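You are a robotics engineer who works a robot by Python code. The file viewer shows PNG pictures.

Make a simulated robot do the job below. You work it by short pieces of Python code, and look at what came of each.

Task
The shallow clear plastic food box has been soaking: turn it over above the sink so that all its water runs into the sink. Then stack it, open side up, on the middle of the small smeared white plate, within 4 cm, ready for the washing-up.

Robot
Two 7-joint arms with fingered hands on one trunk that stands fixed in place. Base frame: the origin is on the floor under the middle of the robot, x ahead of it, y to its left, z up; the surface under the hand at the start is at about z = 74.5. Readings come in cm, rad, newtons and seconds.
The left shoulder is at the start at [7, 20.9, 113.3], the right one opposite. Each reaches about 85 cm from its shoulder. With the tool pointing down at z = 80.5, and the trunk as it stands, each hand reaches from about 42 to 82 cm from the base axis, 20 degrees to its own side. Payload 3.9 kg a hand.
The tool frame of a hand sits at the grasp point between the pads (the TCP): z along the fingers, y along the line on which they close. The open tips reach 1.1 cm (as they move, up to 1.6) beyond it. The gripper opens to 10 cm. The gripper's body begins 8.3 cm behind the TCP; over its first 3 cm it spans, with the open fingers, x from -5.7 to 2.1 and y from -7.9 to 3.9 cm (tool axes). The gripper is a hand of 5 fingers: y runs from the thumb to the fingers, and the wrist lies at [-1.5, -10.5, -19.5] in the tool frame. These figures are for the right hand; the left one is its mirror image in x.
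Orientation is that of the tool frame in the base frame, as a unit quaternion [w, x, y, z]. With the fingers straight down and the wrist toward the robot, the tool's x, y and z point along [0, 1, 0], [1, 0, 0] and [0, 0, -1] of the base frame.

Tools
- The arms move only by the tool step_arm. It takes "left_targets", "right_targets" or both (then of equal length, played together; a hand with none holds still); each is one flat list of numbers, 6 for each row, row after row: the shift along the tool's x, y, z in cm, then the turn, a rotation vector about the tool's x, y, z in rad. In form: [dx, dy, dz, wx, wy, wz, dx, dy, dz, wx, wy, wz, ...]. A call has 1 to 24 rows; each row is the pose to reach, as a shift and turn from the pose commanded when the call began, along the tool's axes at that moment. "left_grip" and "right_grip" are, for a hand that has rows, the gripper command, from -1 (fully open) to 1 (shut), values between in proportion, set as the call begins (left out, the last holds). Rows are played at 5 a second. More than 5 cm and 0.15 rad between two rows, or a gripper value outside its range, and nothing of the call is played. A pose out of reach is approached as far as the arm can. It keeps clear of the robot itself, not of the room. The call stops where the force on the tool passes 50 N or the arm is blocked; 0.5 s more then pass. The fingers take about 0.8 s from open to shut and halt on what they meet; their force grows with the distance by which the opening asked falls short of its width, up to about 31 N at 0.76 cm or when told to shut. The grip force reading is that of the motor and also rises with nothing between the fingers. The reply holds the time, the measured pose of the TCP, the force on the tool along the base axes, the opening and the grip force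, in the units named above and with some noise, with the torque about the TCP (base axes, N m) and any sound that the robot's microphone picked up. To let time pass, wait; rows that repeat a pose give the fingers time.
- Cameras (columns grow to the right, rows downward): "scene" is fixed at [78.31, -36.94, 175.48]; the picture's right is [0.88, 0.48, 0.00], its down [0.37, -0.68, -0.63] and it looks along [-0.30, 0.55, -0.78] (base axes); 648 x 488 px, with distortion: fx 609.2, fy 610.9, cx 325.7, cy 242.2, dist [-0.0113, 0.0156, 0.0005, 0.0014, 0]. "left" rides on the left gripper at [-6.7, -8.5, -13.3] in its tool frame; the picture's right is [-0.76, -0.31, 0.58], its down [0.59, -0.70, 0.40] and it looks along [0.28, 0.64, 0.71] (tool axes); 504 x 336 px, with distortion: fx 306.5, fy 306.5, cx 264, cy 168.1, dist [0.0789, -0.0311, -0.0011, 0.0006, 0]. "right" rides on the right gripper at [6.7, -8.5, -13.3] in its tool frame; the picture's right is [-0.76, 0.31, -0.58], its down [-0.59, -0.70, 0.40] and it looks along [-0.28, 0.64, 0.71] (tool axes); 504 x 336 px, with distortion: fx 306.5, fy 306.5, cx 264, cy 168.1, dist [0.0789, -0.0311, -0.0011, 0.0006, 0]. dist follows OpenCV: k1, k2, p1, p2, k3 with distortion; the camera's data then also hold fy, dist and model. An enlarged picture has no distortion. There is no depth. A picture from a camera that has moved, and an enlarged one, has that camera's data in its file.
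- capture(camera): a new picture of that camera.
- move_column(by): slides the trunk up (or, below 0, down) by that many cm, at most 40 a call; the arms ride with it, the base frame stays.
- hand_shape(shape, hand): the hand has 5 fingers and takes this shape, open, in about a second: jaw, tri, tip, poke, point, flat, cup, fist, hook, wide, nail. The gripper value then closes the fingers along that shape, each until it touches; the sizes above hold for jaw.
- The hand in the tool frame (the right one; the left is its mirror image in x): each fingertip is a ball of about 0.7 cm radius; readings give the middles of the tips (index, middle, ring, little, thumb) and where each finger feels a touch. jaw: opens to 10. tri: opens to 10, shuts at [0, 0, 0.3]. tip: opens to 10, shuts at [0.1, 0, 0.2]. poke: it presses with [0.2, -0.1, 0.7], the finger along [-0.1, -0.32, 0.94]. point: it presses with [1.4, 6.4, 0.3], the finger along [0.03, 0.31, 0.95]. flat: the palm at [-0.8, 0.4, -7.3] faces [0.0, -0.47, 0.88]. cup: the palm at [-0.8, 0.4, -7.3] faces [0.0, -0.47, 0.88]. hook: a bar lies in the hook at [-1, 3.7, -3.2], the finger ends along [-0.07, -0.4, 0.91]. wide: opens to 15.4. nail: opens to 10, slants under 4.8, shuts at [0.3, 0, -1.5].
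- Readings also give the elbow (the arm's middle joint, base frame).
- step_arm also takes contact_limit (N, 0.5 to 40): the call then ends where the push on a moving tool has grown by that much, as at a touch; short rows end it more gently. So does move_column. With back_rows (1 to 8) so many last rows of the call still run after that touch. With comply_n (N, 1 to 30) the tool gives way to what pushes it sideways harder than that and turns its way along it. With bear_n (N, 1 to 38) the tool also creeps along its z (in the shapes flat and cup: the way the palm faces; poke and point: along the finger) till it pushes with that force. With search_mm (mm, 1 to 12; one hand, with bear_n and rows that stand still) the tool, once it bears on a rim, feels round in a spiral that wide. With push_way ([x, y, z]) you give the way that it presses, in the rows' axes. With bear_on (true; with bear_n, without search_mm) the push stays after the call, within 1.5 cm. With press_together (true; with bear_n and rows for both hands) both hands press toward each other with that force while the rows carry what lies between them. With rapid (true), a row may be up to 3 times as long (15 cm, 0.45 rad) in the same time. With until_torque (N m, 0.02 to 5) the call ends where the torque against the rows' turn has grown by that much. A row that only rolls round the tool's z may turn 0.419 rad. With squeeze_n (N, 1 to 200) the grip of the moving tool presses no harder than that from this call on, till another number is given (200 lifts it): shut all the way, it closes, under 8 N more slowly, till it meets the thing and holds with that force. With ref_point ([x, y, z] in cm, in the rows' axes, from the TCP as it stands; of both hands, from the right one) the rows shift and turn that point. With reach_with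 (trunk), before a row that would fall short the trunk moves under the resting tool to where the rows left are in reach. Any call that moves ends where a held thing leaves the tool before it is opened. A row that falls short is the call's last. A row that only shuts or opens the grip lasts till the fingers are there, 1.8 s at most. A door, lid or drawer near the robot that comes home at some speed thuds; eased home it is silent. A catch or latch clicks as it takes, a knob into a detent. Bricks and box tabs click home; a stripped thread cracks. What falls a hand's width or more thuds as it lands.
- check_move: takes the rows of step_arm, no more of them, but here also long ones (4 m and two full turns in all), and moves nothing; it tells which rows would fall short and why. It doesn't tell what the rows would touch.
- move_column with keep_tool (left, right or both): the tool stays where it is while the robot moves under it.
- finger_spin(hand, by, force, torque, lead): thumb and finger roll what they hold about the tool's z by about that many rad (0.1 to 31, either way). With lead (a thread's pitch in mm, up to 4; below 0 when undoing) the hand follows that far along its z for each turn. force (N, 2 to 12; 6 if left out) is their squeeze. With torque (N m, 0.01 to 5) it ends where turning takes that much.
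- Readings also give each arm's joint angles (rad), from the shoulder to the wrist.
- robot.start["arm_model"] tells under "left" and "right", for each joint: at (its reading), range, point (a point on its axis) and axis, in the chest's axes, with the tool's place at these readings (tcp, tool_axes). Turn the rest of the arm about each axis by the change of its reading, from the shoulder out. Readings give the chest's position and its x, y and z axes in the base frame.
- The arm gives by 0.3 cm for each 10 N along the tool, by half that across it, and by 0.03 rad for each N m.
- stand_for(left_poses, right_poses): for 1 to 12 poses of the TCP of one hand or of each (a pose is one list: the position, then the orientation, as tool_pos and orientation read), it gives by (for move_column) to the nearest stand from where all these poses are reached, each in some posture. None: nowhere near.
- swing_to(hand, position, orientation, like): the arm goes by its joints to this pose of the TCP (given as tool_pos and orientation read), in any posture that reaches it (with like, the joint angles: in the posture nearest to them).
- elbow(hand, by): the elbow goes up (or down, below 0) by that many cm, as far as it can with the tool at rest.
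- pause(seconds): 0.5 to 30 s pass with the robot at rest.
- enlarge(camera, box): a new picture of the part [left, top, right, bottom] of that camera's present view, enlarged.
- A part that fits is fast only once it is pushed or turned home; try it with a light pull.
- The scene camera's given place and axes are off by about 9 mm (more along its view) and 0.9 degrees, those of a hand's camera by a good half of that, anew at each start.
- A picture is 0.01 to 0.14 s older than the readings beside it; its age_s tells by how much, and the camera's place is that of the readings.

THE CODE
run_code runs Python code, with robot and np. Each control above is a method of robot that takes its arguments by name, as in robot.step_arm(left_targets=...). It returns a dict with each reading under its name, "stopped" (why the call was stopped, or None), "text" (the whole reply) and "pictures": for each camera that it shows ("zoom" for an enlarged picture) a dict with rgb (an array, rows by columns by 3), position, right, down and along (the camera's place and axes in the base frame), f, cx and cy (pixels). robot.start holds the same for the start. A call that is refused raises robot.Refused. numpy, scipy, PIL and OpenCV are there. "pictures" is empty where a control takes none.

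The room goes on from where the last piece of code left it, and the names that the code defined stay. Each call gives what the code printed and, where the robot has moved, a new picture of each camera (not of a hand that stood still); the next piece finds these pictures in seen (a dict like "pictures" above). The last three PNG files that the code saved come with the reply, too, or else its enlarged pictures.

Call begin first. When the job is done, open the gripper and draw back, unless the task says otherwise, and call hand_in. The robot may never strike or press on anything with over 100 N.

Request:
begin()

```text
The code runs in /workdir/runs/start0.
t: 0.0
left_tool_pos: [47.22, 37.03, 120.37]
left_orientation: [0.0, 0.633, 0.774, -0.001]
left_contact_force: [-0.4, 0.5, -0.2]
left_torque: [0.0, 0.01, -0.01]
left_grip_width: 9.99
left_grip_force: 0.1
left_shape: jaw
left_fingertips: [[-0.65, 5.5, 0.02], [1.08, 5.63, 0.43], [2.77, 5.84, -0.02], [4.29, 5.37, -2.13], [-0.05, -5.84, 0.29]]
left_joint angles: [2.88, 1.347, 0.929, 1.847, -0.902, -1.957, 1.251]
left_elbow: [10.82, 48.44, 121.49]
right_tool_pos: [41.55, -11.96, 123.58]
right_orientation: [0.0, 0.633, 0.775, -0.001]
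right_contact_force: [-0.2, 0.7, 0.4]
right_torque: [0.06, -0.01, 0.01]
right_grip_width: 10.0
right_grip_force: 0.0
right_shape: jaw
right_fingertips: [[0.67, 5.55, 0.08], [-1.08, 5.62, 0.44], [-2.8, 5.78, 0.02], [-4.2, 5.23, -2.15], [-0.03, -5.79, 0.32]]
right_joint angles: [2.96, 0.878, 1.0, 2.002, -0.593, -1.592, 1.257]
right_elbow: [12.17, -41.33, 132.98]
trunk travel left (down, up): [-77.5, 6.5]
chest position: [-0.0, 0.02, 113.3]
chest axes: [[1.0, 0.0, 0.0], [0.0, 1.0, 0.0], [0.0, 0.0, 1.0]]
at 0 s; pictures: scene, right, left
```

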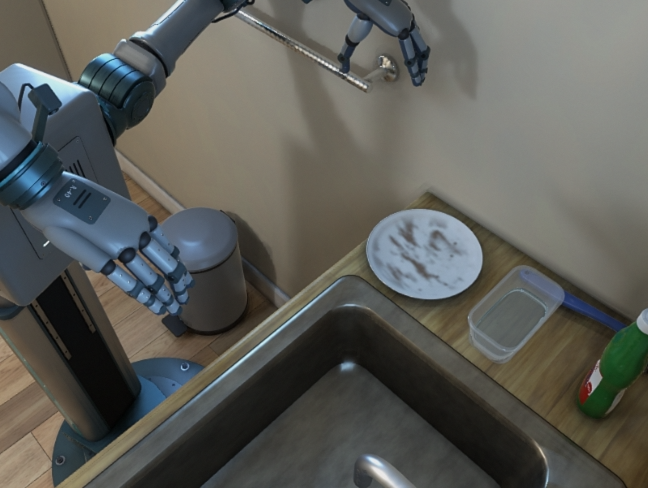

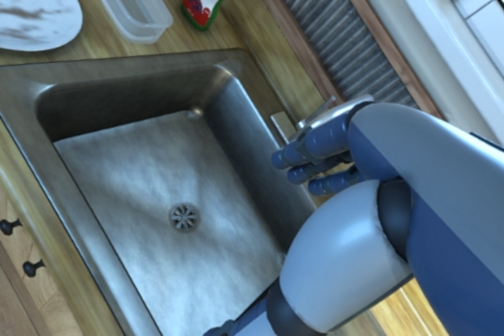

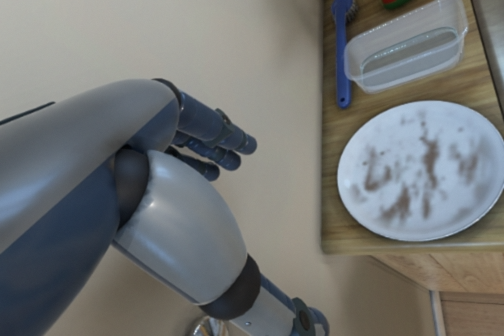

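```python
import numpy as np, json
print(robot.start.keys())
for k,v in robot.start['pictures'].items():
    print(k,{a:(b if a!='rgb' else b.shape) for a,b in v.items()})
print(json.dumps(robot.start['arm_model']))
r=robot.enlarge(camera='scene',box=[440,230,648,430])
print(r['text'])
r2=robot.enlarge(camera='left',box=[320,0,504,130])
r3=robot.enlarge(camera='scene',box=[330,170,530,330])
```

```text
dict_keys(['stopped', 'text', 't', 'left_tool_pos', 'left_orientation', 'left_contact_force', 'left_torque', 'left_grip_width', 'left_grip_force', 'left_shape', 'left_fingertips', 'left_joint angles', 'left_elbow', 'right_tool_pos', 'right_orientation', 'right_contact_force', 'right_torque', 'right_grip_width', 'right_grip_force', 'right_shape', 'right_fingertips', 'right_joint angles', 'right_elbow', 'trunk travel left (down, up)', 'chest position', 'chest axes', 'pictures', 'arm_model'])
scene {'position': array([ 78.31, -36.94, 175.48]), 'right': array([0.8769, 0.4807, 0.    ]), 'down': array([ 0.3733, -0.6809, -0.6301]), 'along': array([-0.3029,  0.5526, -0.7765]), 'f': 609.2, 'cx': 325.7, 'cy': 242.2, 'fy': 610.9, 'dist': array([-0.0113,  0.0156,  0.0005,  0.0014,  0.    ]), 'model': 'radial', 'age_s': 0.039, 'rgb': (488, 648, 3)}
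right {'position': array([ 31.96,  -7.23, 136.9 ]), 'right': array([ 0.4506, -0.682 ,  0.5761]), 'down': array([-0.5713, -0.7162, -0.4008]), 'along': array([ 0.686 , -0.1485, -0.7124]), 'f': 306.5, 'cx': 264.0, 'cy': 168.1, 'fy': 306.5, 'dist': array([ 0.0789, -0.0311, -0.0011,  0.0006,  0.    ]), 'model': 'radial', 'age_s': 0.035, 'rgb': (336, 504, 3)}
left {'position': array([ 40.19,  28.84, 133.63]), 'right': array([-0.1491, -0.8034, -0.5766]), 'down': array([-0.8059,  0.4366, -0.3999]), 'along': array([ 0.5729,  0.405 , -0.7125]), 'f': 306.5, 'cx': 264.0, 'cy': 168.1, 'fy': 306.5, 'dist': array([ 0.0789, -0.0311, -0.0011,  0.0006,  0.    ]), 'model': 'radial', 'age_s': 0.052, 'rgb': (336, 504, 3)}
{"left": {"at": [2.87979, 1.34757, 0.92782, 1.84603, -0.90216, -1.95669, 1.25088], "range": [[-1.15192, 2.96706], [-0.40143, 2.56563], [-2.56563, 2.56563], [0.03491, 2.51327], [-2.86234, 2.86234], [-2.86234, 2.86234], [-3.00197, 3.00197]], "point": [[7.0, 13.95, 0.0], [7.0, 20.87, 0.0], [7.49, 29.3, 1.85], [10.97, 48.44, 7.94], [19.7, 46.39, 14.62], [36.56, 36.41, 26.49], [39.8, 37.07, 22.09]], "axis": [[0.0, -1.0, 0.0], [-0.9659, 0.0, 0.2588], [-0.0573, -0.9752, -0.2139], [0.6218, 0.1327, -0.7719], [-0.7361, 0.4356, -0.5181], [-0.8837, -0.4583, -0.0953], [-0.5897, -0.1203, 0.7986]], "slides": [false, false, false, false, false, false, false], "tcp": [47.17, 37.05, 6.99], "tool_axes": [[-0.2001, 0.9798, -0.0001], [0.9798, 0.2001, 0.0001], [0.0001, -0.0001, -1.0]]}, "right": {"at": [2.96008, 0.8779, 1.0006, 2.00189, -0.59271, -1.59139, 1.25646], "range": [[-1.15192, 2.96706], [-0.40143, 2.56563], [-2.56563, 2.56563], [0.03491, 2.51327], [-2.86234, 2.86234], [-2.86234, 2.86234], [-3.00197, 3.00197]], "point": [[7.0, -13.95, 0.0], [7.0, -20.88, 0.0], [7.99, -27.53, 5.43], [12.24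, -41.45, 19.7], [19.18, -34.12, 24.52], [31.56, -15.57, 29.74], [34.81, -14.91, 25.35]], "axis": [[0.0, -1.0, 0.0], [0.9836, 0.0, -0.1805], [0.1153, -0.7694, 0.6283], [-0.753, 0.3448, 0.5605], [0.5404, 0.81, 0.2277], [0.9927, -0.0719, 0.0965], [0.5901, 0.1204, -0.7983]], "slides": [false, false, false, false, false, false, false], "tcp": [41.58, -11.99, 10.25], "tool_axes": [[-0.1989, 0.98, 0.0009], [0.98, 0.1989, 0.0006], [0.0004, 0.001, -1.0]]}}
2.44 times; it has an f, cx and cy of its own
at 0 s; pictures: 002_zoom.png, 003_zoom.png, 004_zoom.png
```

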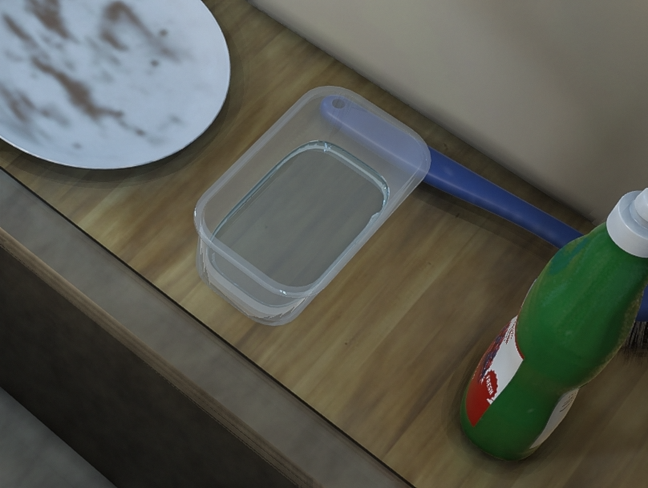

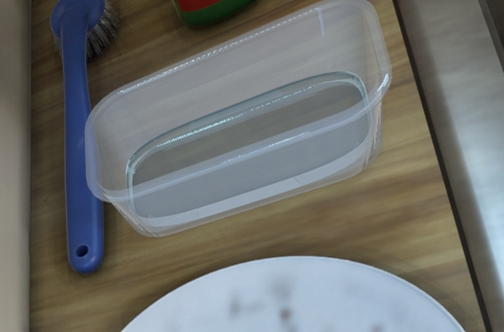

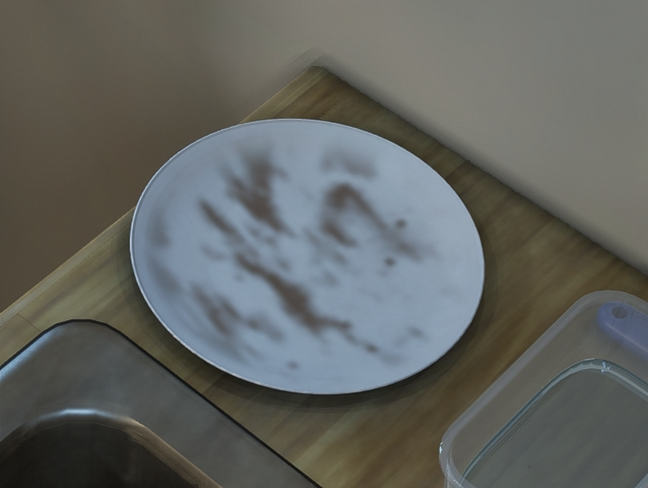

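```python
import cv2
from PIL import Image
from scipy.spatial.transform import Rotation as Rot
np.set_printoptions(precision=2,suppress=True,linewidth=150)
def ray(p,uv):
    fy=p.get('fy',p['f'])
    K=np.array([[p['f'],0,p['cx']],[0,fy,p['cy']],[0,0,1.]])
    d=p.get('dist',None)
    if d is None: d=np.zeros(5)
    n=cv2.undistortPoints(np.array([[uv]],float),K,np.array(d,float))[0,0]
    v=n[0]*np.array(p['right'])+n[1]*np.array(p['down'])+np.array(p['along'])
    return np.array(p['position'],float),v/np.linalg.norm(v)
def onz(p,uv,z):
    o,v=ray(p,uv); return o+v*(z-o[2])/v[2]
def tri(*obs):
    A=np.zeros((3,3));b=np.zeros(3);rs=[]
    for p,uv in obs:
        o,v=ray(p,uv);M=np.eye(3)-np.outer(v,v);A+=M;b+=M@o;rs.append((o,M))
    x=np.linalg.solve(A,b)
    return x,[round(float(np.linalg.norm(M@(x-o))),2) for o,M in rs]
def proj(p,X):
    X=np.atleast_2d(np.array(X,float))-np.array(p['position'])
    c=np.stack([X@np.array(p['right']),X@np.array(p['down']),X@np.array(p['along'])],1)
    K=np.array([[p['f'],0,p['cx']],[0,p.get('fy',p['f']),p['cy']],[0,0,1.]])
    d=p.get('dist',None)
    if d is None: d=np.zeros(5)
    return cv2.projectPoints(c,np.zeros(3),np.zeros(3),K,np.array(d,float))[0][:,0]
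S0=robot.start['pictures']
zs=r['pictures']['zoom'];zl=r2['pictures']['zoom'];zp=r3['pictures']['zoom']
for z in (zs,zl,zp): print({a:(b if a!='rgb' else b.shape) for a,b in z.items()})
print('brush hole',tri((zs,(339,103)),(zl,(82,252))))
print('counter corner',tri((zp,(318,66)),(S0['left'],(322,253))))
print('plate ctr',tri((S0['scene'],(424,254)),(S0['left'],(421,171))))
print('sink corner',tri((S0['scene'],(348,366)),(S0['right'],(56,143))))
for n,k in (('scene','scene'),('right','right'),('left','left')):
    Image.fromarray(S0[k]['rgb']).resize((S0[k]['rgb'].shape[1]*2,S0[k]['rgb'].shape[0]*2),Image.LANCZOS).save(f'{n}2.png')
```

```text
{'position': array([ 78.31, -36.94, 175.48]), 'right': array([0.88, 0.48, 0.  ]), 'down': array([ 0.37, -0.68, -0.63]), 'along': array([-0.3 ,  0.55, -0.78]), 'f': 1488.6, 'cx': -152.9, 'cy': 29.8, 'age_s': 0.039, 'rgb': (488, 648, 3)}
{'position': array([ 40.19,  28.84, 133.63]), 'right': array([-0.15, -0.8 , -0.58]), 'down': array([-0.81,  0.44, -0.4 ]), 'along': array([ 0.57,  0.41, -0.71]), 'f': 796.8, 'cx': -120.0, 'cy': 426.6, 'age_s': 0.052, 'rgb': (332, 504, 3)}
{'position': array([ 78.31, -36.94, 175.48]), 'right': array([0.88, 0.48, 0.  ]), 'down': array([ 0.37, -0.68, -0.63]), 'along': array([-0.3 ,  0.55, -0.78]), 'f': 1861.6, 'cx': 5.3, 'cy': 220.0, 'age_s': 0.039, 'rgb': (488, 648, 3)}
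brush hole (array([79.06, 34.38, 91.08]), [0.4, 0.4])
counter corner (array([55.88, 47.01, 87.71]), [0.35, 0.35])
plate ctr (array([61.48, 29.26, 90.49]), [0.32, 0.32])
sink corner (array([56.78, 12.38, 75.08]), [1.23, 1.23])
at 0 s; pictures: scene2.png, right2.png, left2.png
```

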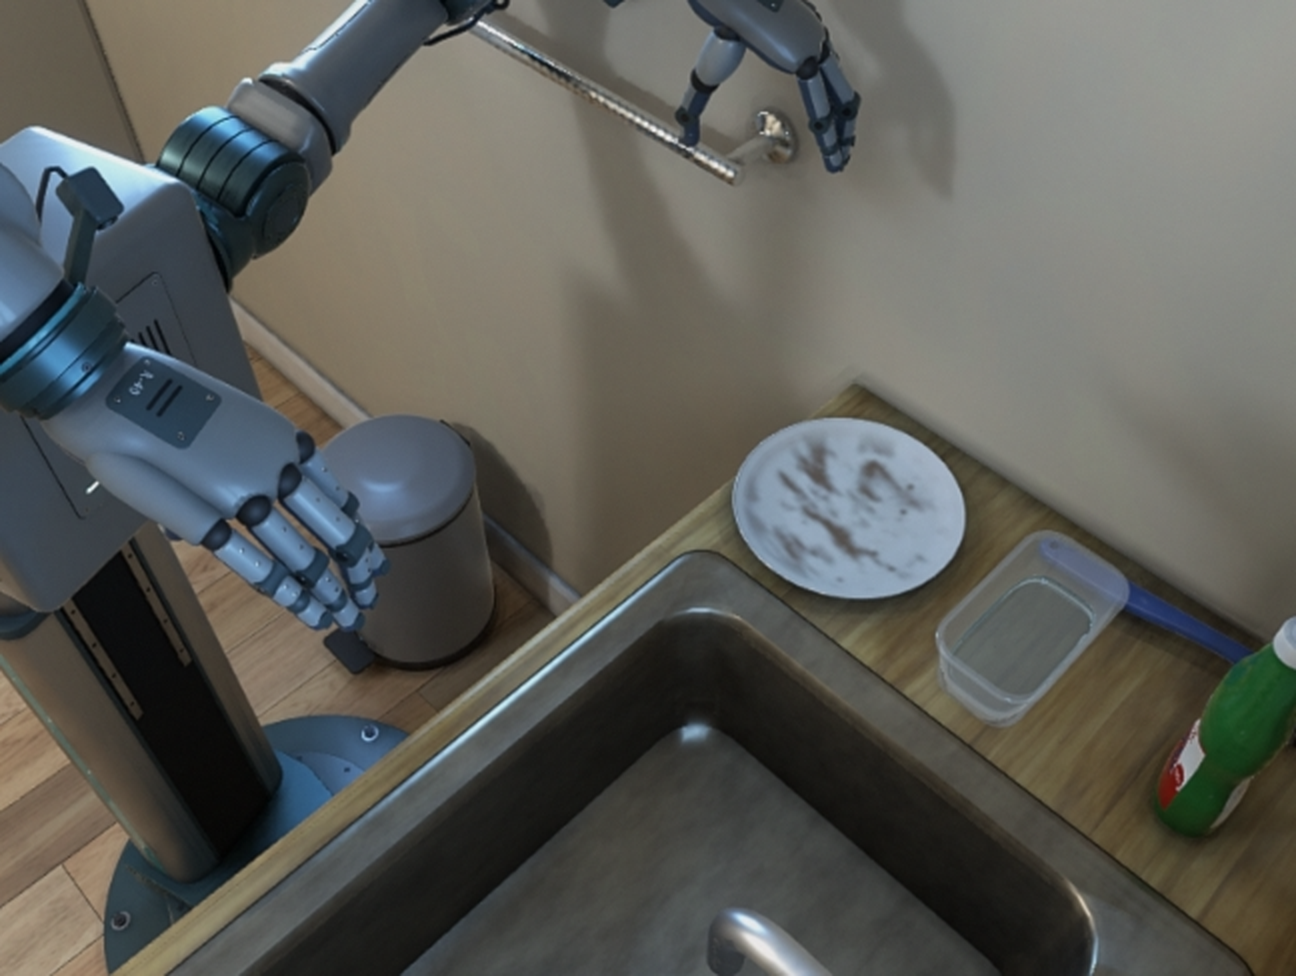

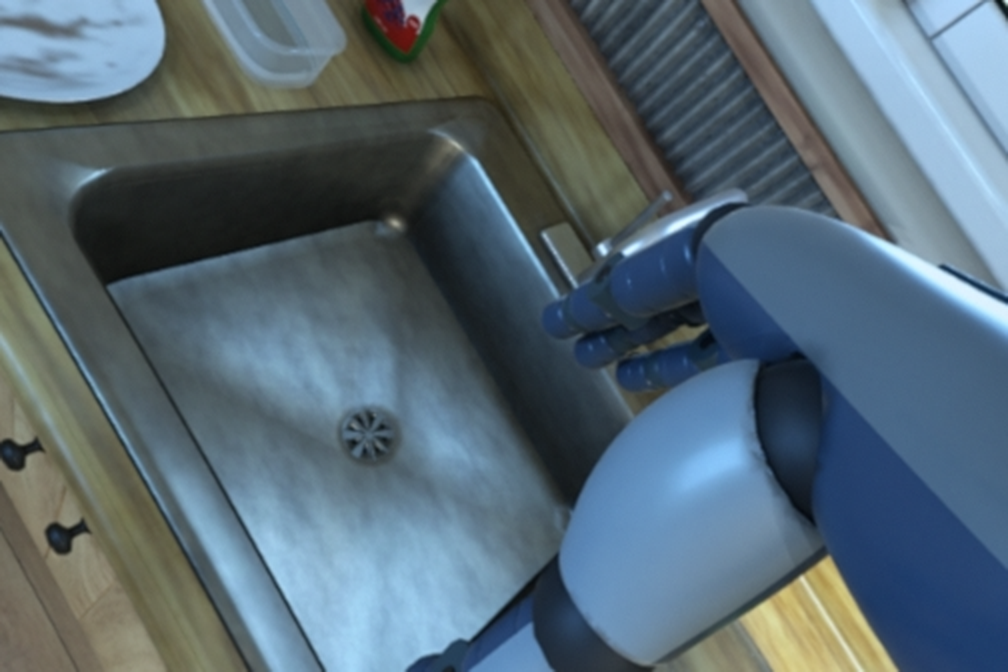

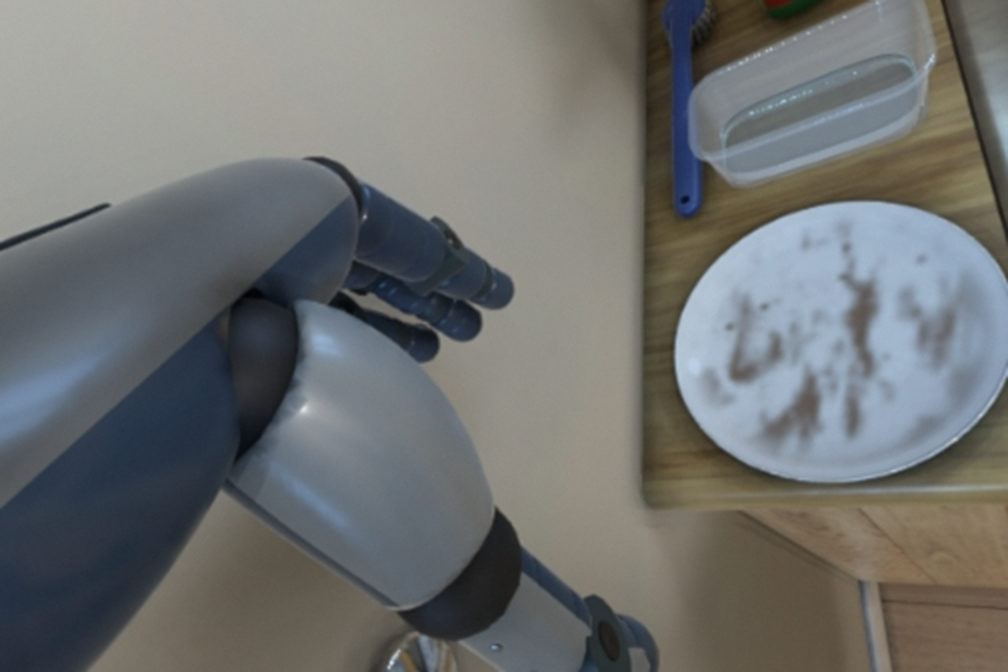

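```python
sc=S0['scene'];lf=S0['left'];rt=S0['right']
for z in (90,):
  for n,uv in dict(corner=(858,382),wall2=(1250,640),front=(120,960),sinkrim_c=(700,550),sinkrim_far=(1240,970),basin_c=(700,610),basin_far=(1085,910),basin_front=(330,900),bottle=(1195,810),boxb1=(1000,725),boxb2=(942,690),spout=(725,920)).items():
    print(n,onz(sc,np.array(uv)/2,z))
  print()
  for n,uv in dict(corner=(644,505),wall2=(642,10),front=(1000,495),sinkrim=(1000,240),sinkrim2=(945,0),brushhole=(685,199),plate=(842,341)).items():
    print(n,onz(lf,np.array(uv)/2,z))
  print()
  for n,uv in dict(sinkrim_l=(0,133),sinkrim_fl=(490,98),basin_c=(80,185),basin_far=(450,135),basin_front=(325,670),basin_back=(600,360),bottle=(400,60),boxb=(290,88)).items():
    print(n,onz(rt,np.array(uv)/2,z))
  print('drain',onz(rt,(184,217),74.5))
```

```text
corner [56.39 44.7  90.  ]
wall2 [95.8  33.11 90.  ]
front [ 33.06 -30.55  90.  ]
sinkrim_c [52.16 19.52 90.  ]
sinkrim_far [100.68   5.85  90.  ]
basin_c [54.98 14.05 90.  ]
basin_far [90.25  4.8  90.  ]
basin_front [ 43.15 -20.26  90.  ]
bottle [95.29 16.06 90.  ]
boxb1 [80.34 15.84 90.  ]
boxb2 [75.3  16.59 90.  ]
spout [68.33 -8.03 90.  ]

corner [55.42 46.36 90.  ]
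wall2 [109.29  31.13  90.  ]
front [49.35 25.96 90.  ]
sinkrim [63.76 18.44 90.  ]
sinkrim2 [84.85 11.52 90.  ]
brushhole [80.62 34.76 90.  ]
plate [61.52 29.04 90.  ]

sinkrim_l [53.82 21.15 90.  ]
sinkrim_fl [101.27   6.05  90.  ]
basin_c [55.   15.85 90.  ]
basin_far [90.32  4.96 90.  ]
basin_front [ 41.93 -20.26  90.  ]
basin_back [ 82.86 -25.43  90.  ]
bottle [92.71 14.91 90.  ]
boxb [76.93 16.72 90.  ]
drain [ 64.22 -12.97  74.5 ]
at 0 s; pictures: none, as the robot has not moved
```

```python
AM=robot.start['arm_model']
st=dict(robot.start)
def upd(r):
    for k,v in r.items():
        if k not in('pictures',): st[k]=v
    return r
def q2R(q): return Rot.from_quat([q[1],q[2],q[3],q[0]]).as_matrix()
def R2q(R):
    q=Rot.from_matrix(R).as_quat(); return [float(q[3]),float(q[0]),float(q[1]),float(q[2])]
def pose(h): return np.array(st[h+'_tool_pos'],float),q2R(st[h+'_orientation'])
def fk(h,q,chest=None):
    m=AM[h];R=np.eye(3);t=np.zeros(3);pts=[];axs=[]
    if chest is None: chest=np.array(st['chest position'])
    for i in range(7):
        a=np.array(m['axis'][i]);p=np.array(m['point'][i])
        pts.append(R@p+t+chest);axs.append(R@a)
        Ri=Rot.from_rotvec(a/np.linalg.norm(a)*(q[i]-m['at'][i])).as_matrix()
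        t=t+R@(p-Ri@p);R=R@Ri
    return R@np.array(m['tcp'])+t+chest,R@np.array(m['tool_axes']).T,np.array(pts),np.array(axs)
def rows_for(h,poses):
    p0,R0=pose(h);out=[]
    for p,R in poses:
        out+=list(R0.T@(np.array(p)-p0))+list(Rot.from_matrix(R0.T@R).as_rotvec())
    return [float(x) for x in out]
def interp(p0,R0,p1,R1,dl=3.0,da=0.1,ease=True,nmin=1):
    w=Rot.from_matrix(R0.T@R1).as_rotvec()
    n=max(np.linalg.norm(np.array(p1)-p0)/dl,np.linalg.norm(w)/da)
    n=max(nmin,int(np.ceil(n*(1.57 if ease else 1))))
    out=[]
    for i in range(1,n+1):
        s=i/n
        if ease: s=0.5-0.5*np.cos(np.pi*s)
        out.append((p0+s*(np.array(p1)-p0),R0@Rot.from_rotvec(s*w).as_matrix()))
    return out
def show(h='left'):
    p,R=pose(h)
    print(h,'t',st['t'],'pos',p,'y',R[:,1],'z',R[:,2],'F',st[h+'_contact_force'],'T',st[h+'_torque'],'w',st[h+'_grip_width'],'gf',st[h+'_grip_force'],'\n  q',st[h+'_joint angles'],'elbow',st[h+'_elbow'],'chest',st['chest position'],'stopped',st['stopped'])
def play(h,poses,grip=None,**kw):
    for i in range(0,len(poses),24):
        a={h+'_targets':rows_for(h,poses[i:i+24])}
        if grip is not None: a[h+'_grip']=grip
        r=upd(robot.step_arm(**a,**kw))
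        if r['stopped']: print('STOPPED',r['stopped']);break
    return r
def goto(h,p1,R1=None,dl=3.0,da=0.1,grip=None,ease=True,**kw):
    p0,R0=pose(h)
    if R1 is None:R1=R0
    return play(h,interp(p0,R0,np.array(p1,float),R1,dl,da,ease),grip,**kw)
def Rdown(yaw):
    c,s=np.cos(np.radians(yaw)),np.sin(np.radians(yaw))
    return np.array([[-s,c,0],[c,s,0],[0,0,-1.]]).T
U=np.array([np.cos(np.radians(-16.5)),np.sin(np.radians(-16.5)),0]);V=np.array([-U[1],U[0],0])
print(fk('left',st['left_joint angles'])[:3])
print('wall v',np.array([56,45.5,0])@V,np.array([96,33,0])@V)
def onplane(p,uv,n,d):
    o,v=ray(p,uv);return o+v*(d-o@n)/(v@n)
print('rail mount',onplane(sc,(388,68),V,59.6),'rail',onplane(sc,(368,88),V,53.5),onplane(sc,(240,12),V,53.5))
print(robot.check_move(left_targets=rows_for('left',[((66,22,118),Rdown(-16))]))['text'])
for z in (94,95,96):
    print(z,[onz(zs,uv,z)[:2] for uv in [(330,86),(430,155),(300,295),(196,215)]],[onz(zl,uv,z)[:2] for uv in [(95,107),(100,195),(385,85),(350,0)]])
```

```text
(array([ 47.15,  37.03, 120.34]), array([[-0.2 ,  0.98,  0.  ],
       [ 0.98,  0.2 ,  0.  ],
       [ 0.  ,  0.  , -1.  ]]), array([[  7.  ,  13.97, 113.3 ],
       [  7.  ,  20.89, 113.3 ],
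       [  7.49,  29.32, 115.15],
       [ 10.97,  48.45, 121.26],
       [ 19.69,  46.39, 127.95],
       [ 36.52,  36.38, 139.83],
       [ 39.77,  37.04, 135.43]]))
wall v 59.53115723992245 58.906524342226945
rail mount [ 43.7   49.22 110.91] rail [ 42.78  43.13 110.27] [  9.5   52.98 110.21]
every row is in reach
left fingertips at the last pose, as now bent (base frame): [[71.1, 20.0, 118.0], [71.8, 21.6, 117.6], [72.3, 23.2, 118.0], [72.3, 24.7, 120.1], [60.4, 23.6, 117.7]]
94 [array([77.87, 32.58]), array([85.37, 30.21]), array([81.1 , 16.01]), array([73.46, 18.39])] [array([88.12, 29.57]), array([80.37, 31.79]), array([76.21, 16.1 ]), array([83.5 , 14.54])]
95 [array([77.87, 31.73]), array([85.28, 29.38]), array([81.06, 15.36]), array([73.52, 17.71])] [array([86.91, 29.55]), array([79.36, 31.72]), array([75.3 , 16.42]), array([82.41, 14.9 ])]
96 [array([77.88, 30.87]), array([85.2 , 28.56]), array([81.03, 14.71]), array([73.58, 17.03])] [array([85.7 , 29.54]), array([78.34, 31.64]), array([74.39, 16.75]), array([81.32, 15.26])]
at 0 s; pictures: scene
```

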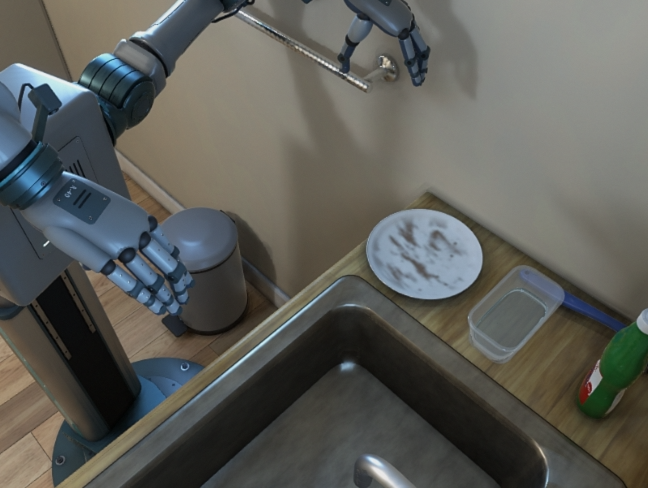

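```python
goto('left',(54,30,120),Rdown(0));show()
print('elbow v',np.array(st['left_elbow'])@V)
if np.array(st['left_elbow'])@V<51:
    goto('left',(66,22,117),Rdown(-16));show()
    print('elbow v',np.array(st['left_elbow'])@V)
```

```text
left t 1.7 pos [ 53.88  30.07 119.97] y [ 1.  0. -0.] z [-0. -0. -1.] F [0.1, -0.1, 0.2] T [0.01, 0.06, -0.04] w 9.99 gf 0.0 
  q [2.594, 1.112, 1.072, 1.691, -0.918, -1.679, 1.035] elbow [16.02, 45.51, 125.58] chest [-0.08, -0.05, 113.51] stopped None
elbow v 48.18581195600831
left t 3.8 pos [ 66.11  21.99 117.06] y [ 0.96 -0.28  0.  ] z [ 0. -0. -1.] F [0.3, -0.7, 0.1] T [-0.02, 0.01, 0.01] w 9.99 gf 0.0 
  q [2.227, 0.726, 1.208, 1.215, -0.862, -1.405, 0.576] elbow [26.18, 37.94, 127.1] chest [-0.08, -0.03, 113.5] stopped None
elbow v 43.813142465247935
at 4 s; pictures: scene, left
```

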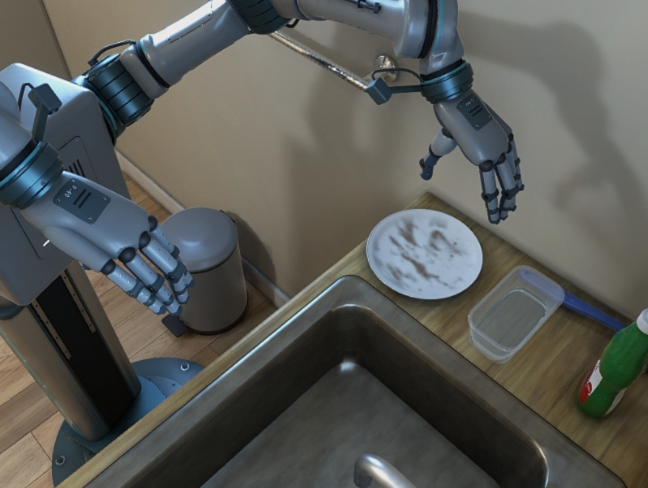

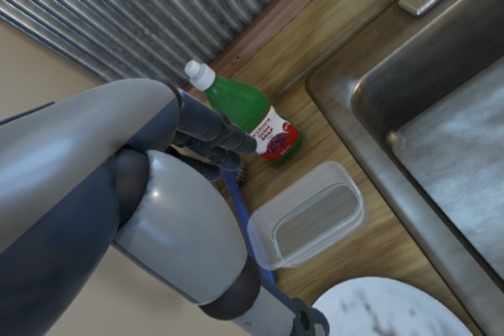

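```python
L1=seen['left'];S1=seen['scene']
zl1=robot.enlarge(camera='left',box=[220,145,400,285])['pictures']['zoom']
zs1=robot.enlarge(camera='scene',box=[450,255,590,375])['pictures']['zoom']
goto('left',(72,10,116),Rdown(-16));show()
L2=robot.capture(camera='left')['pictures']['left']
print(proj(L2,[(79,24,93)]))
Image.fromarray(zl1['rgb']).save('a.png');Image.fromarray(zs1['rgb']).save('b.png')
```

```text
left t 5.8 pos [ 72.02   9.91 115.94] y [ 0.96 -0.28  0.  ] z [ 0. -0. -1.] F [-1.1, -0.8, -0.6] T [0.03, 0.02, 0.03] w 9.99 gf 0.0 
  q [2.096, 0.293, 1.215, 0.794, -0.817, -1.365, 0.581] elbow [32.0, 26.32, 126.68] chest [-0.06, -0.18, 113.41] stopped None
[[268.76 323.17]]
at 6 s; pictures: scene, left, a.png, b.png
```

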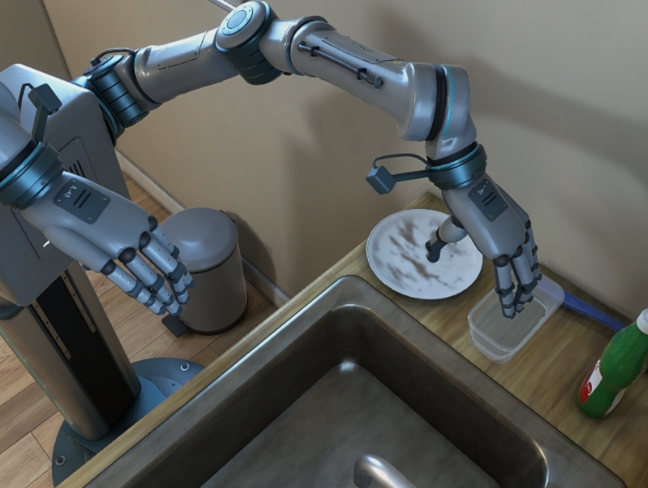

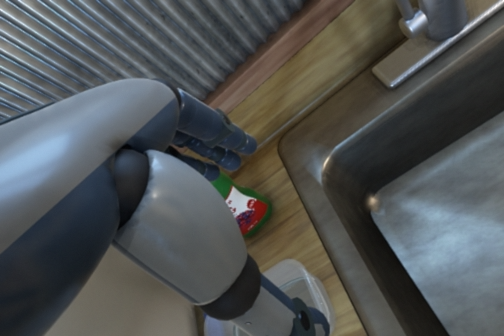

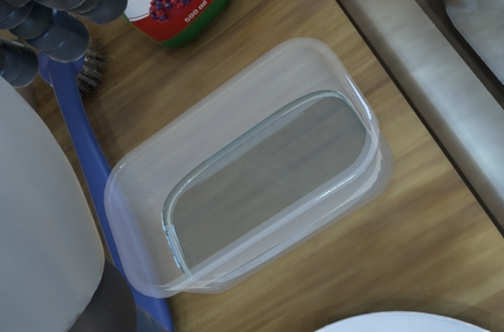

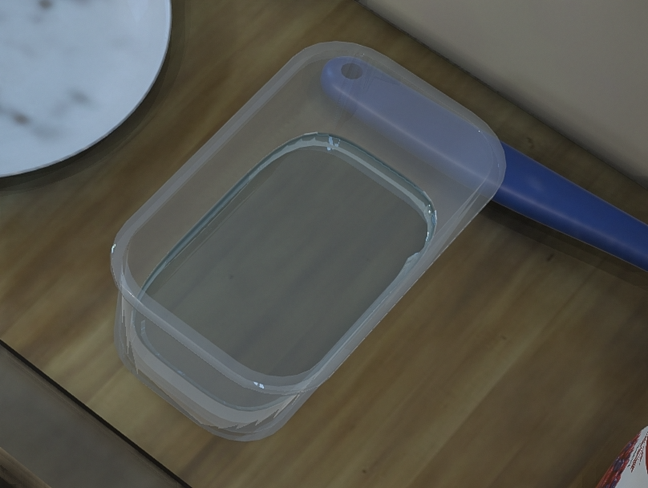

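```python
from scipy.optimize import least_squares
rimpts=[(zl1,[(300,38),(322,42),(340,62),(360,92),(378,125),(175,292),(155,297),(135,288),(118,255),(105,205),(108,180),(125,158),(200,103),(270,52)]),
(zs1,[(330,42),(355,44),(300,54),(240,111),(170,181),(120,232),(111,258),(122,290),(420,76),(480,117),(502,145),(503,180),(450,247),(400,304),(340,368),(290,394),(250,390),(180,342)]),
(zl,[(85,130),(92,110),(105,97),(200,55),(300,10),(88,170),(97,195),(372,10),(385,45),(391,75)])]
def sdf(P,c,yaw,L,W,rr):
    cs,sn=np.cos(yaw),np.sin(yaw);d=P[:,:2]-c
    a=np.abs(d@np.array([cs,sn]))-(W/2-rr);b=np.abs(d@np.array([-sn,cs]))-(L/2-rr)
    return np.hypot(np.maximum(a,0),np.maximum(b,0))+np.minimum(np.maximum(a,b),0)-rr
def res(x):
    o=[]
    for i,(p,pts) in enumerate(rimpts):
        P=np.array([onz(p,uv,x[2]) for uv in pts]);off=x[7+2*i:9+2*i]
        P[:,:2]+=off
        o+=list(sdf(P,x[:2],x[3],x[4],x[5],x[6])/0.08)+list(off/[0.5,1.5,0.7][i])
    return o
f=least_squares(res,[79,23,95,-0.3,15,9,2]+[0]*6);print(f.x,np.degrees(f.x[3]),np.std(f.fun))
def rr_pts(c,z,yaw,L,W,rr,n=8):
    P=[]
    for k,(sx,sy) in enumerate([(1,1),(-1,1),(-1,-1),(1,-1)]):
        for a in np.linspace(0,np.pi/2,n)+k*np.pi/2:
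            P.append([sx*(W/2-rr)+rr*np.cos(a),sy*(L/2-rr)+rr*np.sin(a)])
    P=np.array(P)@np.array([[np.cos(yaw),np.sin(yaw)],[-np.sin(yaw),np.cos(yaw)]])+c
    return np.c_[P,np.full(len(P),z)]
def overlay(p,curves,name,s=2,cols=[(255,0,0),(0,255,0),(255,255,0),(0,255,255)]):
    im=cv2.resize(p['rgb'],None,fx=s,fy=s,interpolation=cv2.INTER_CUBIC).copy()
    for C,col in zip(curves,cols*5):
        uv=(proj(p,C)+0.5)*s-0.5
        cv2.polylines(im,[np.round(uv).astype(np.int32)],True,col,1,cv2.LINE_AA)
    Image.fromarray(im).save(name)
x=f.x
for i,(p,_) in enumerate(rimpts):
    c=x[:2]-x[7+2*i:9+2*i]
    overlay(p,[rr_pts(c,x[2],x[3],x[4],x[5],x[6]),rr_pts(c,90,x[3],x[4]-2,x[5]-1.6,x[6]-0.5)],f'o{i}.png')
print('tap base corner',tri((L1,(399,3)),(L2,(372,71))), tri((L2,(372,71)),(rt,(271,117))))
print('bottle cap',tri((L1,(191,68)),(sc,(648,312))))
```

```text
[78.92 23.35 96.53 -0.29 16.41  9.07  2.61  0.24 -0.07 -0.51  1.09 -0.36 -0.11] -16.448653919845373 0.6041706878465757
tap base corner (array([ 93.84, -11.25,  92.23]), [0.04, 0.04]) (array([ 95.34, -11.68,  88.16]), [1.76, 1.76])
bottle cap (array([ 93.57,  17.57, 112.71]), [0.46, 0.46])
at 6 s; pictures: o0.png, o1.png, o2.png
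```

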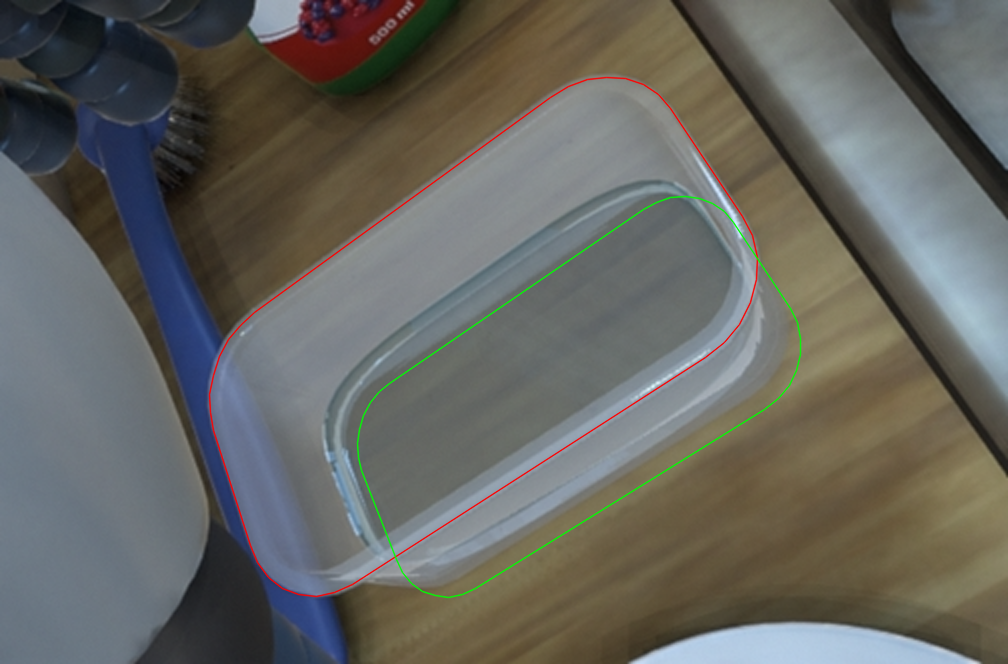

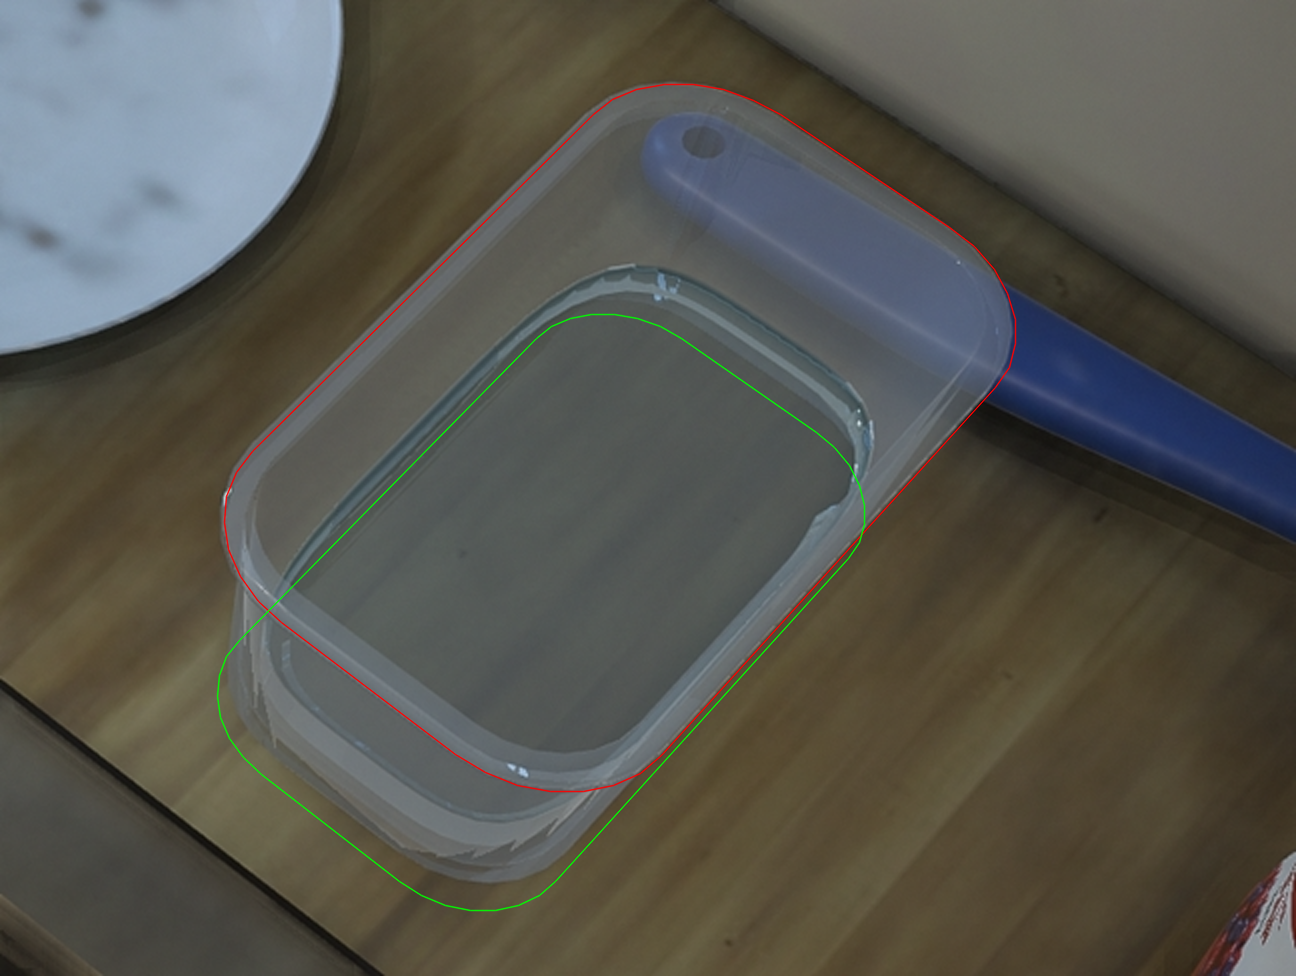

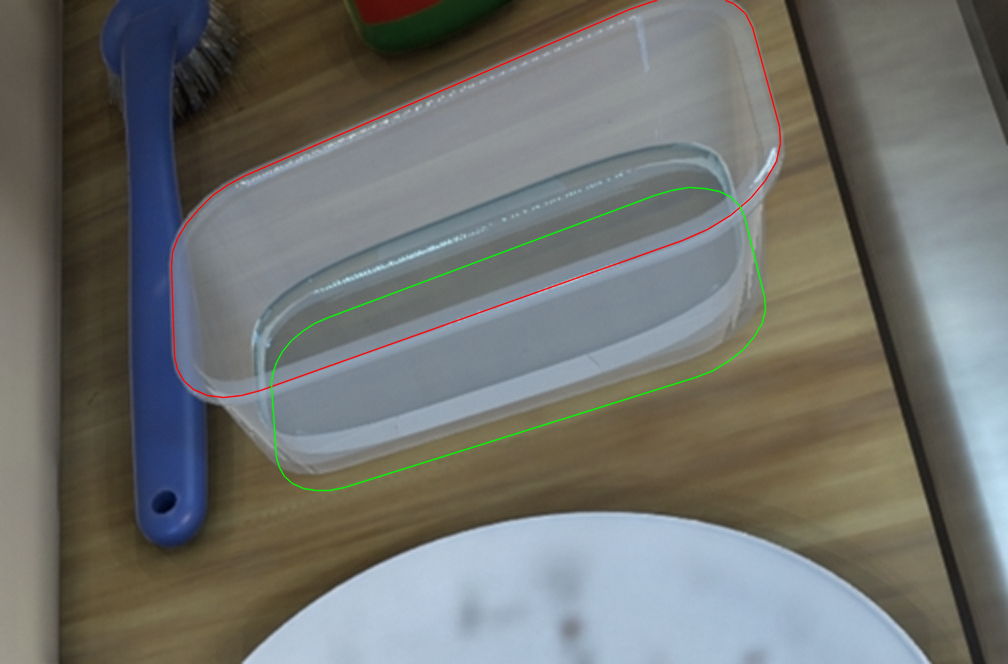

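```python
BOX=f.x.copy()
def uv_(p): p=np.array(p);return np.array([p@U,p@V,p[2]])
def B(u,v,z): return u*U+v*V+np.array([0,0,z])
print(uv_([*BOX[:3]]))
print(robot.check_move(left_targets=rows_for('left',[((60,14,118),Rdown(-55))]))['text'])
goto('left',(60,14,118),Rdown(-55));show()
```

```text
[69.04 44.8  96.53]
every row is in reach
left fingertips at the last pose, as now bent (base frame): [[62.6, 9.2, 118.0], [64.1, 10.0, 117.6], [65.6, 10.9, 118.0], [66.6, 12.1, 120.1], [56.6, 18.8, 117.8]]
left t 8.5 pos [ 59.92  14.03 118.11] y [ 0.57 -0.82 -0.  ] z [-0. -0. -1.] F [0.9, 0.6, 0.1] T [0.0, 0.02, 0.0] w 9.99 gf 0.1 
  q [2.114, 0.73, 1.449, 1.264, -0.543, -1.576, 0.086] elbow [27.22, 37.76, 125.11] chest [-0.05, -0.17, 113.44] stopped None
at 8 s; pictures: scene, left
```

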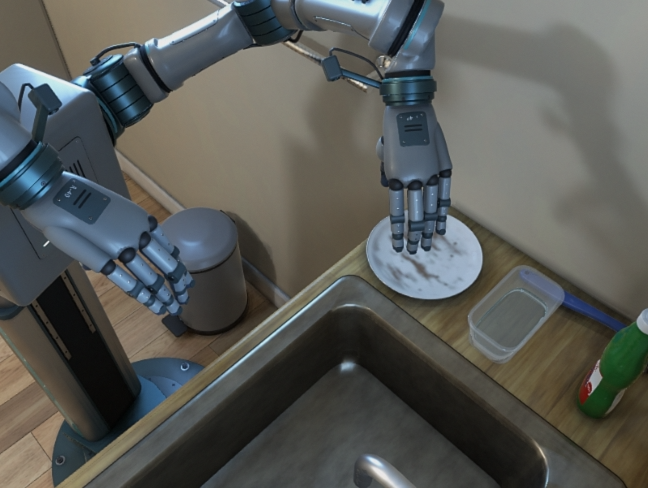

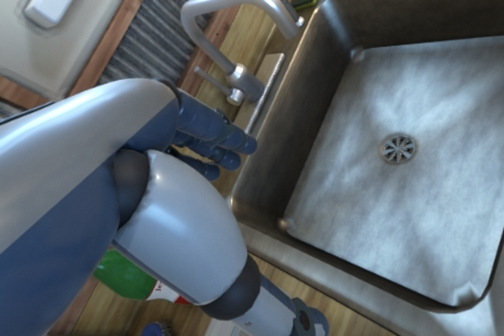

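```python
L3=seen['left']
def T(*o):
    x,e=tri(*o);return uv_(x),e
print('drain',T((L3,(398,149)),(rt,(184,217))))
print('spout end',T((L3,(291,33)),(sc,(361,484))))
print('spout on centre plane',uv_(onplane(L3,(291,33),V,5.5)),uv_(onplane(L3,(190,12),V,5.5)),uv_(onplane(L3,(250,88),V,5.5)),uv_(onplane(L3,(270,3),V,5.5)))
print('lever tip',T((L3,(197,69)),(rt,(333,99))))
for uv in [(232,205),(240,220),(350,280),(480,312),(500,270),(320,5),(275,100)]: print(uv,uv_(onz(L3,uv,91)))
# plate fit
pp=[(zp,[(130,245),(145,190),(200,141),(290,119),(380,138),(455,195),(485,268),(455,342),(390,385),(320,394),(240,377),(165,323)]),
    (lf,np.array([(675,355),(700,277),(770,222),(860,201),(950,222),(1000,268),(1005,385),(950,446),(830,482),(740,460),(690,410)])/2),
    (L1,[(312,305),(335,285),(368,277),(410,283),(450,305),(475,330)]),
    (rt,np.array([(0,97),(60,103),(120,93),(160,58),(165,30),(157,3)])/2)]
def res(x):
    o=[]
    for i,(p,pts) in enumerate(pp):
        P=np.array([onz(p,uv,x[2]) for uv in pts]);off=x[4+2*i:6+2*i]
        o+=list((np.linalg.norm(P[:,:2]+off-x[:2],axis=1)-x[3])/0.1)+list(off/[1.5,0.6,0.5,0.8][i])
    return o
g=least_squares(res,[61,29,92,10]+[0]*8);print(g.x,np.std(g.fun),uv_(g.x[:3]))
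PL=g.x.copy()
Image.fromarray(L3['rgb']).resize((1008,672),Image.LANCZOS).save('a.png')
```

```text
drain (array([65.69,  5.77, 74.23]), [0.26, 0.26])
spout end (array([ 72.69,   4.78, 106.11]), [0.23, 0.23])
spout on centre plane [ 71.51   5.5  106.96] [ 86.83   5.5  113.6 ] [90.77  5.5  94.36] [ 71.51   5.5  111.95]
lever tip (array([ 90.61,  10.02, 106.12]), [0.4, 0.4])
(232, 205) [84.69 28.84 91.  ]
(240, 220) [81.21 30.75 91.  ]
(350, 280) [59.14 31.85 91.  ]
(480, 312) [46.16 29.11 91.  ]
(500, 270) [45.55 24.51 91.  ]
(320, 5) [ 85.59 -17.19  91.  ]
(275, 100) [86.03  5.98 91.  ]
[60.57 29.07 94.44  9.68 -1.73  2.1  -0.04 -0.87 -0.17  0.04  0.99  0.85] 0.696971302905726 [49.82 45.07 94.44]
at 8 s; pictures: a.png
```

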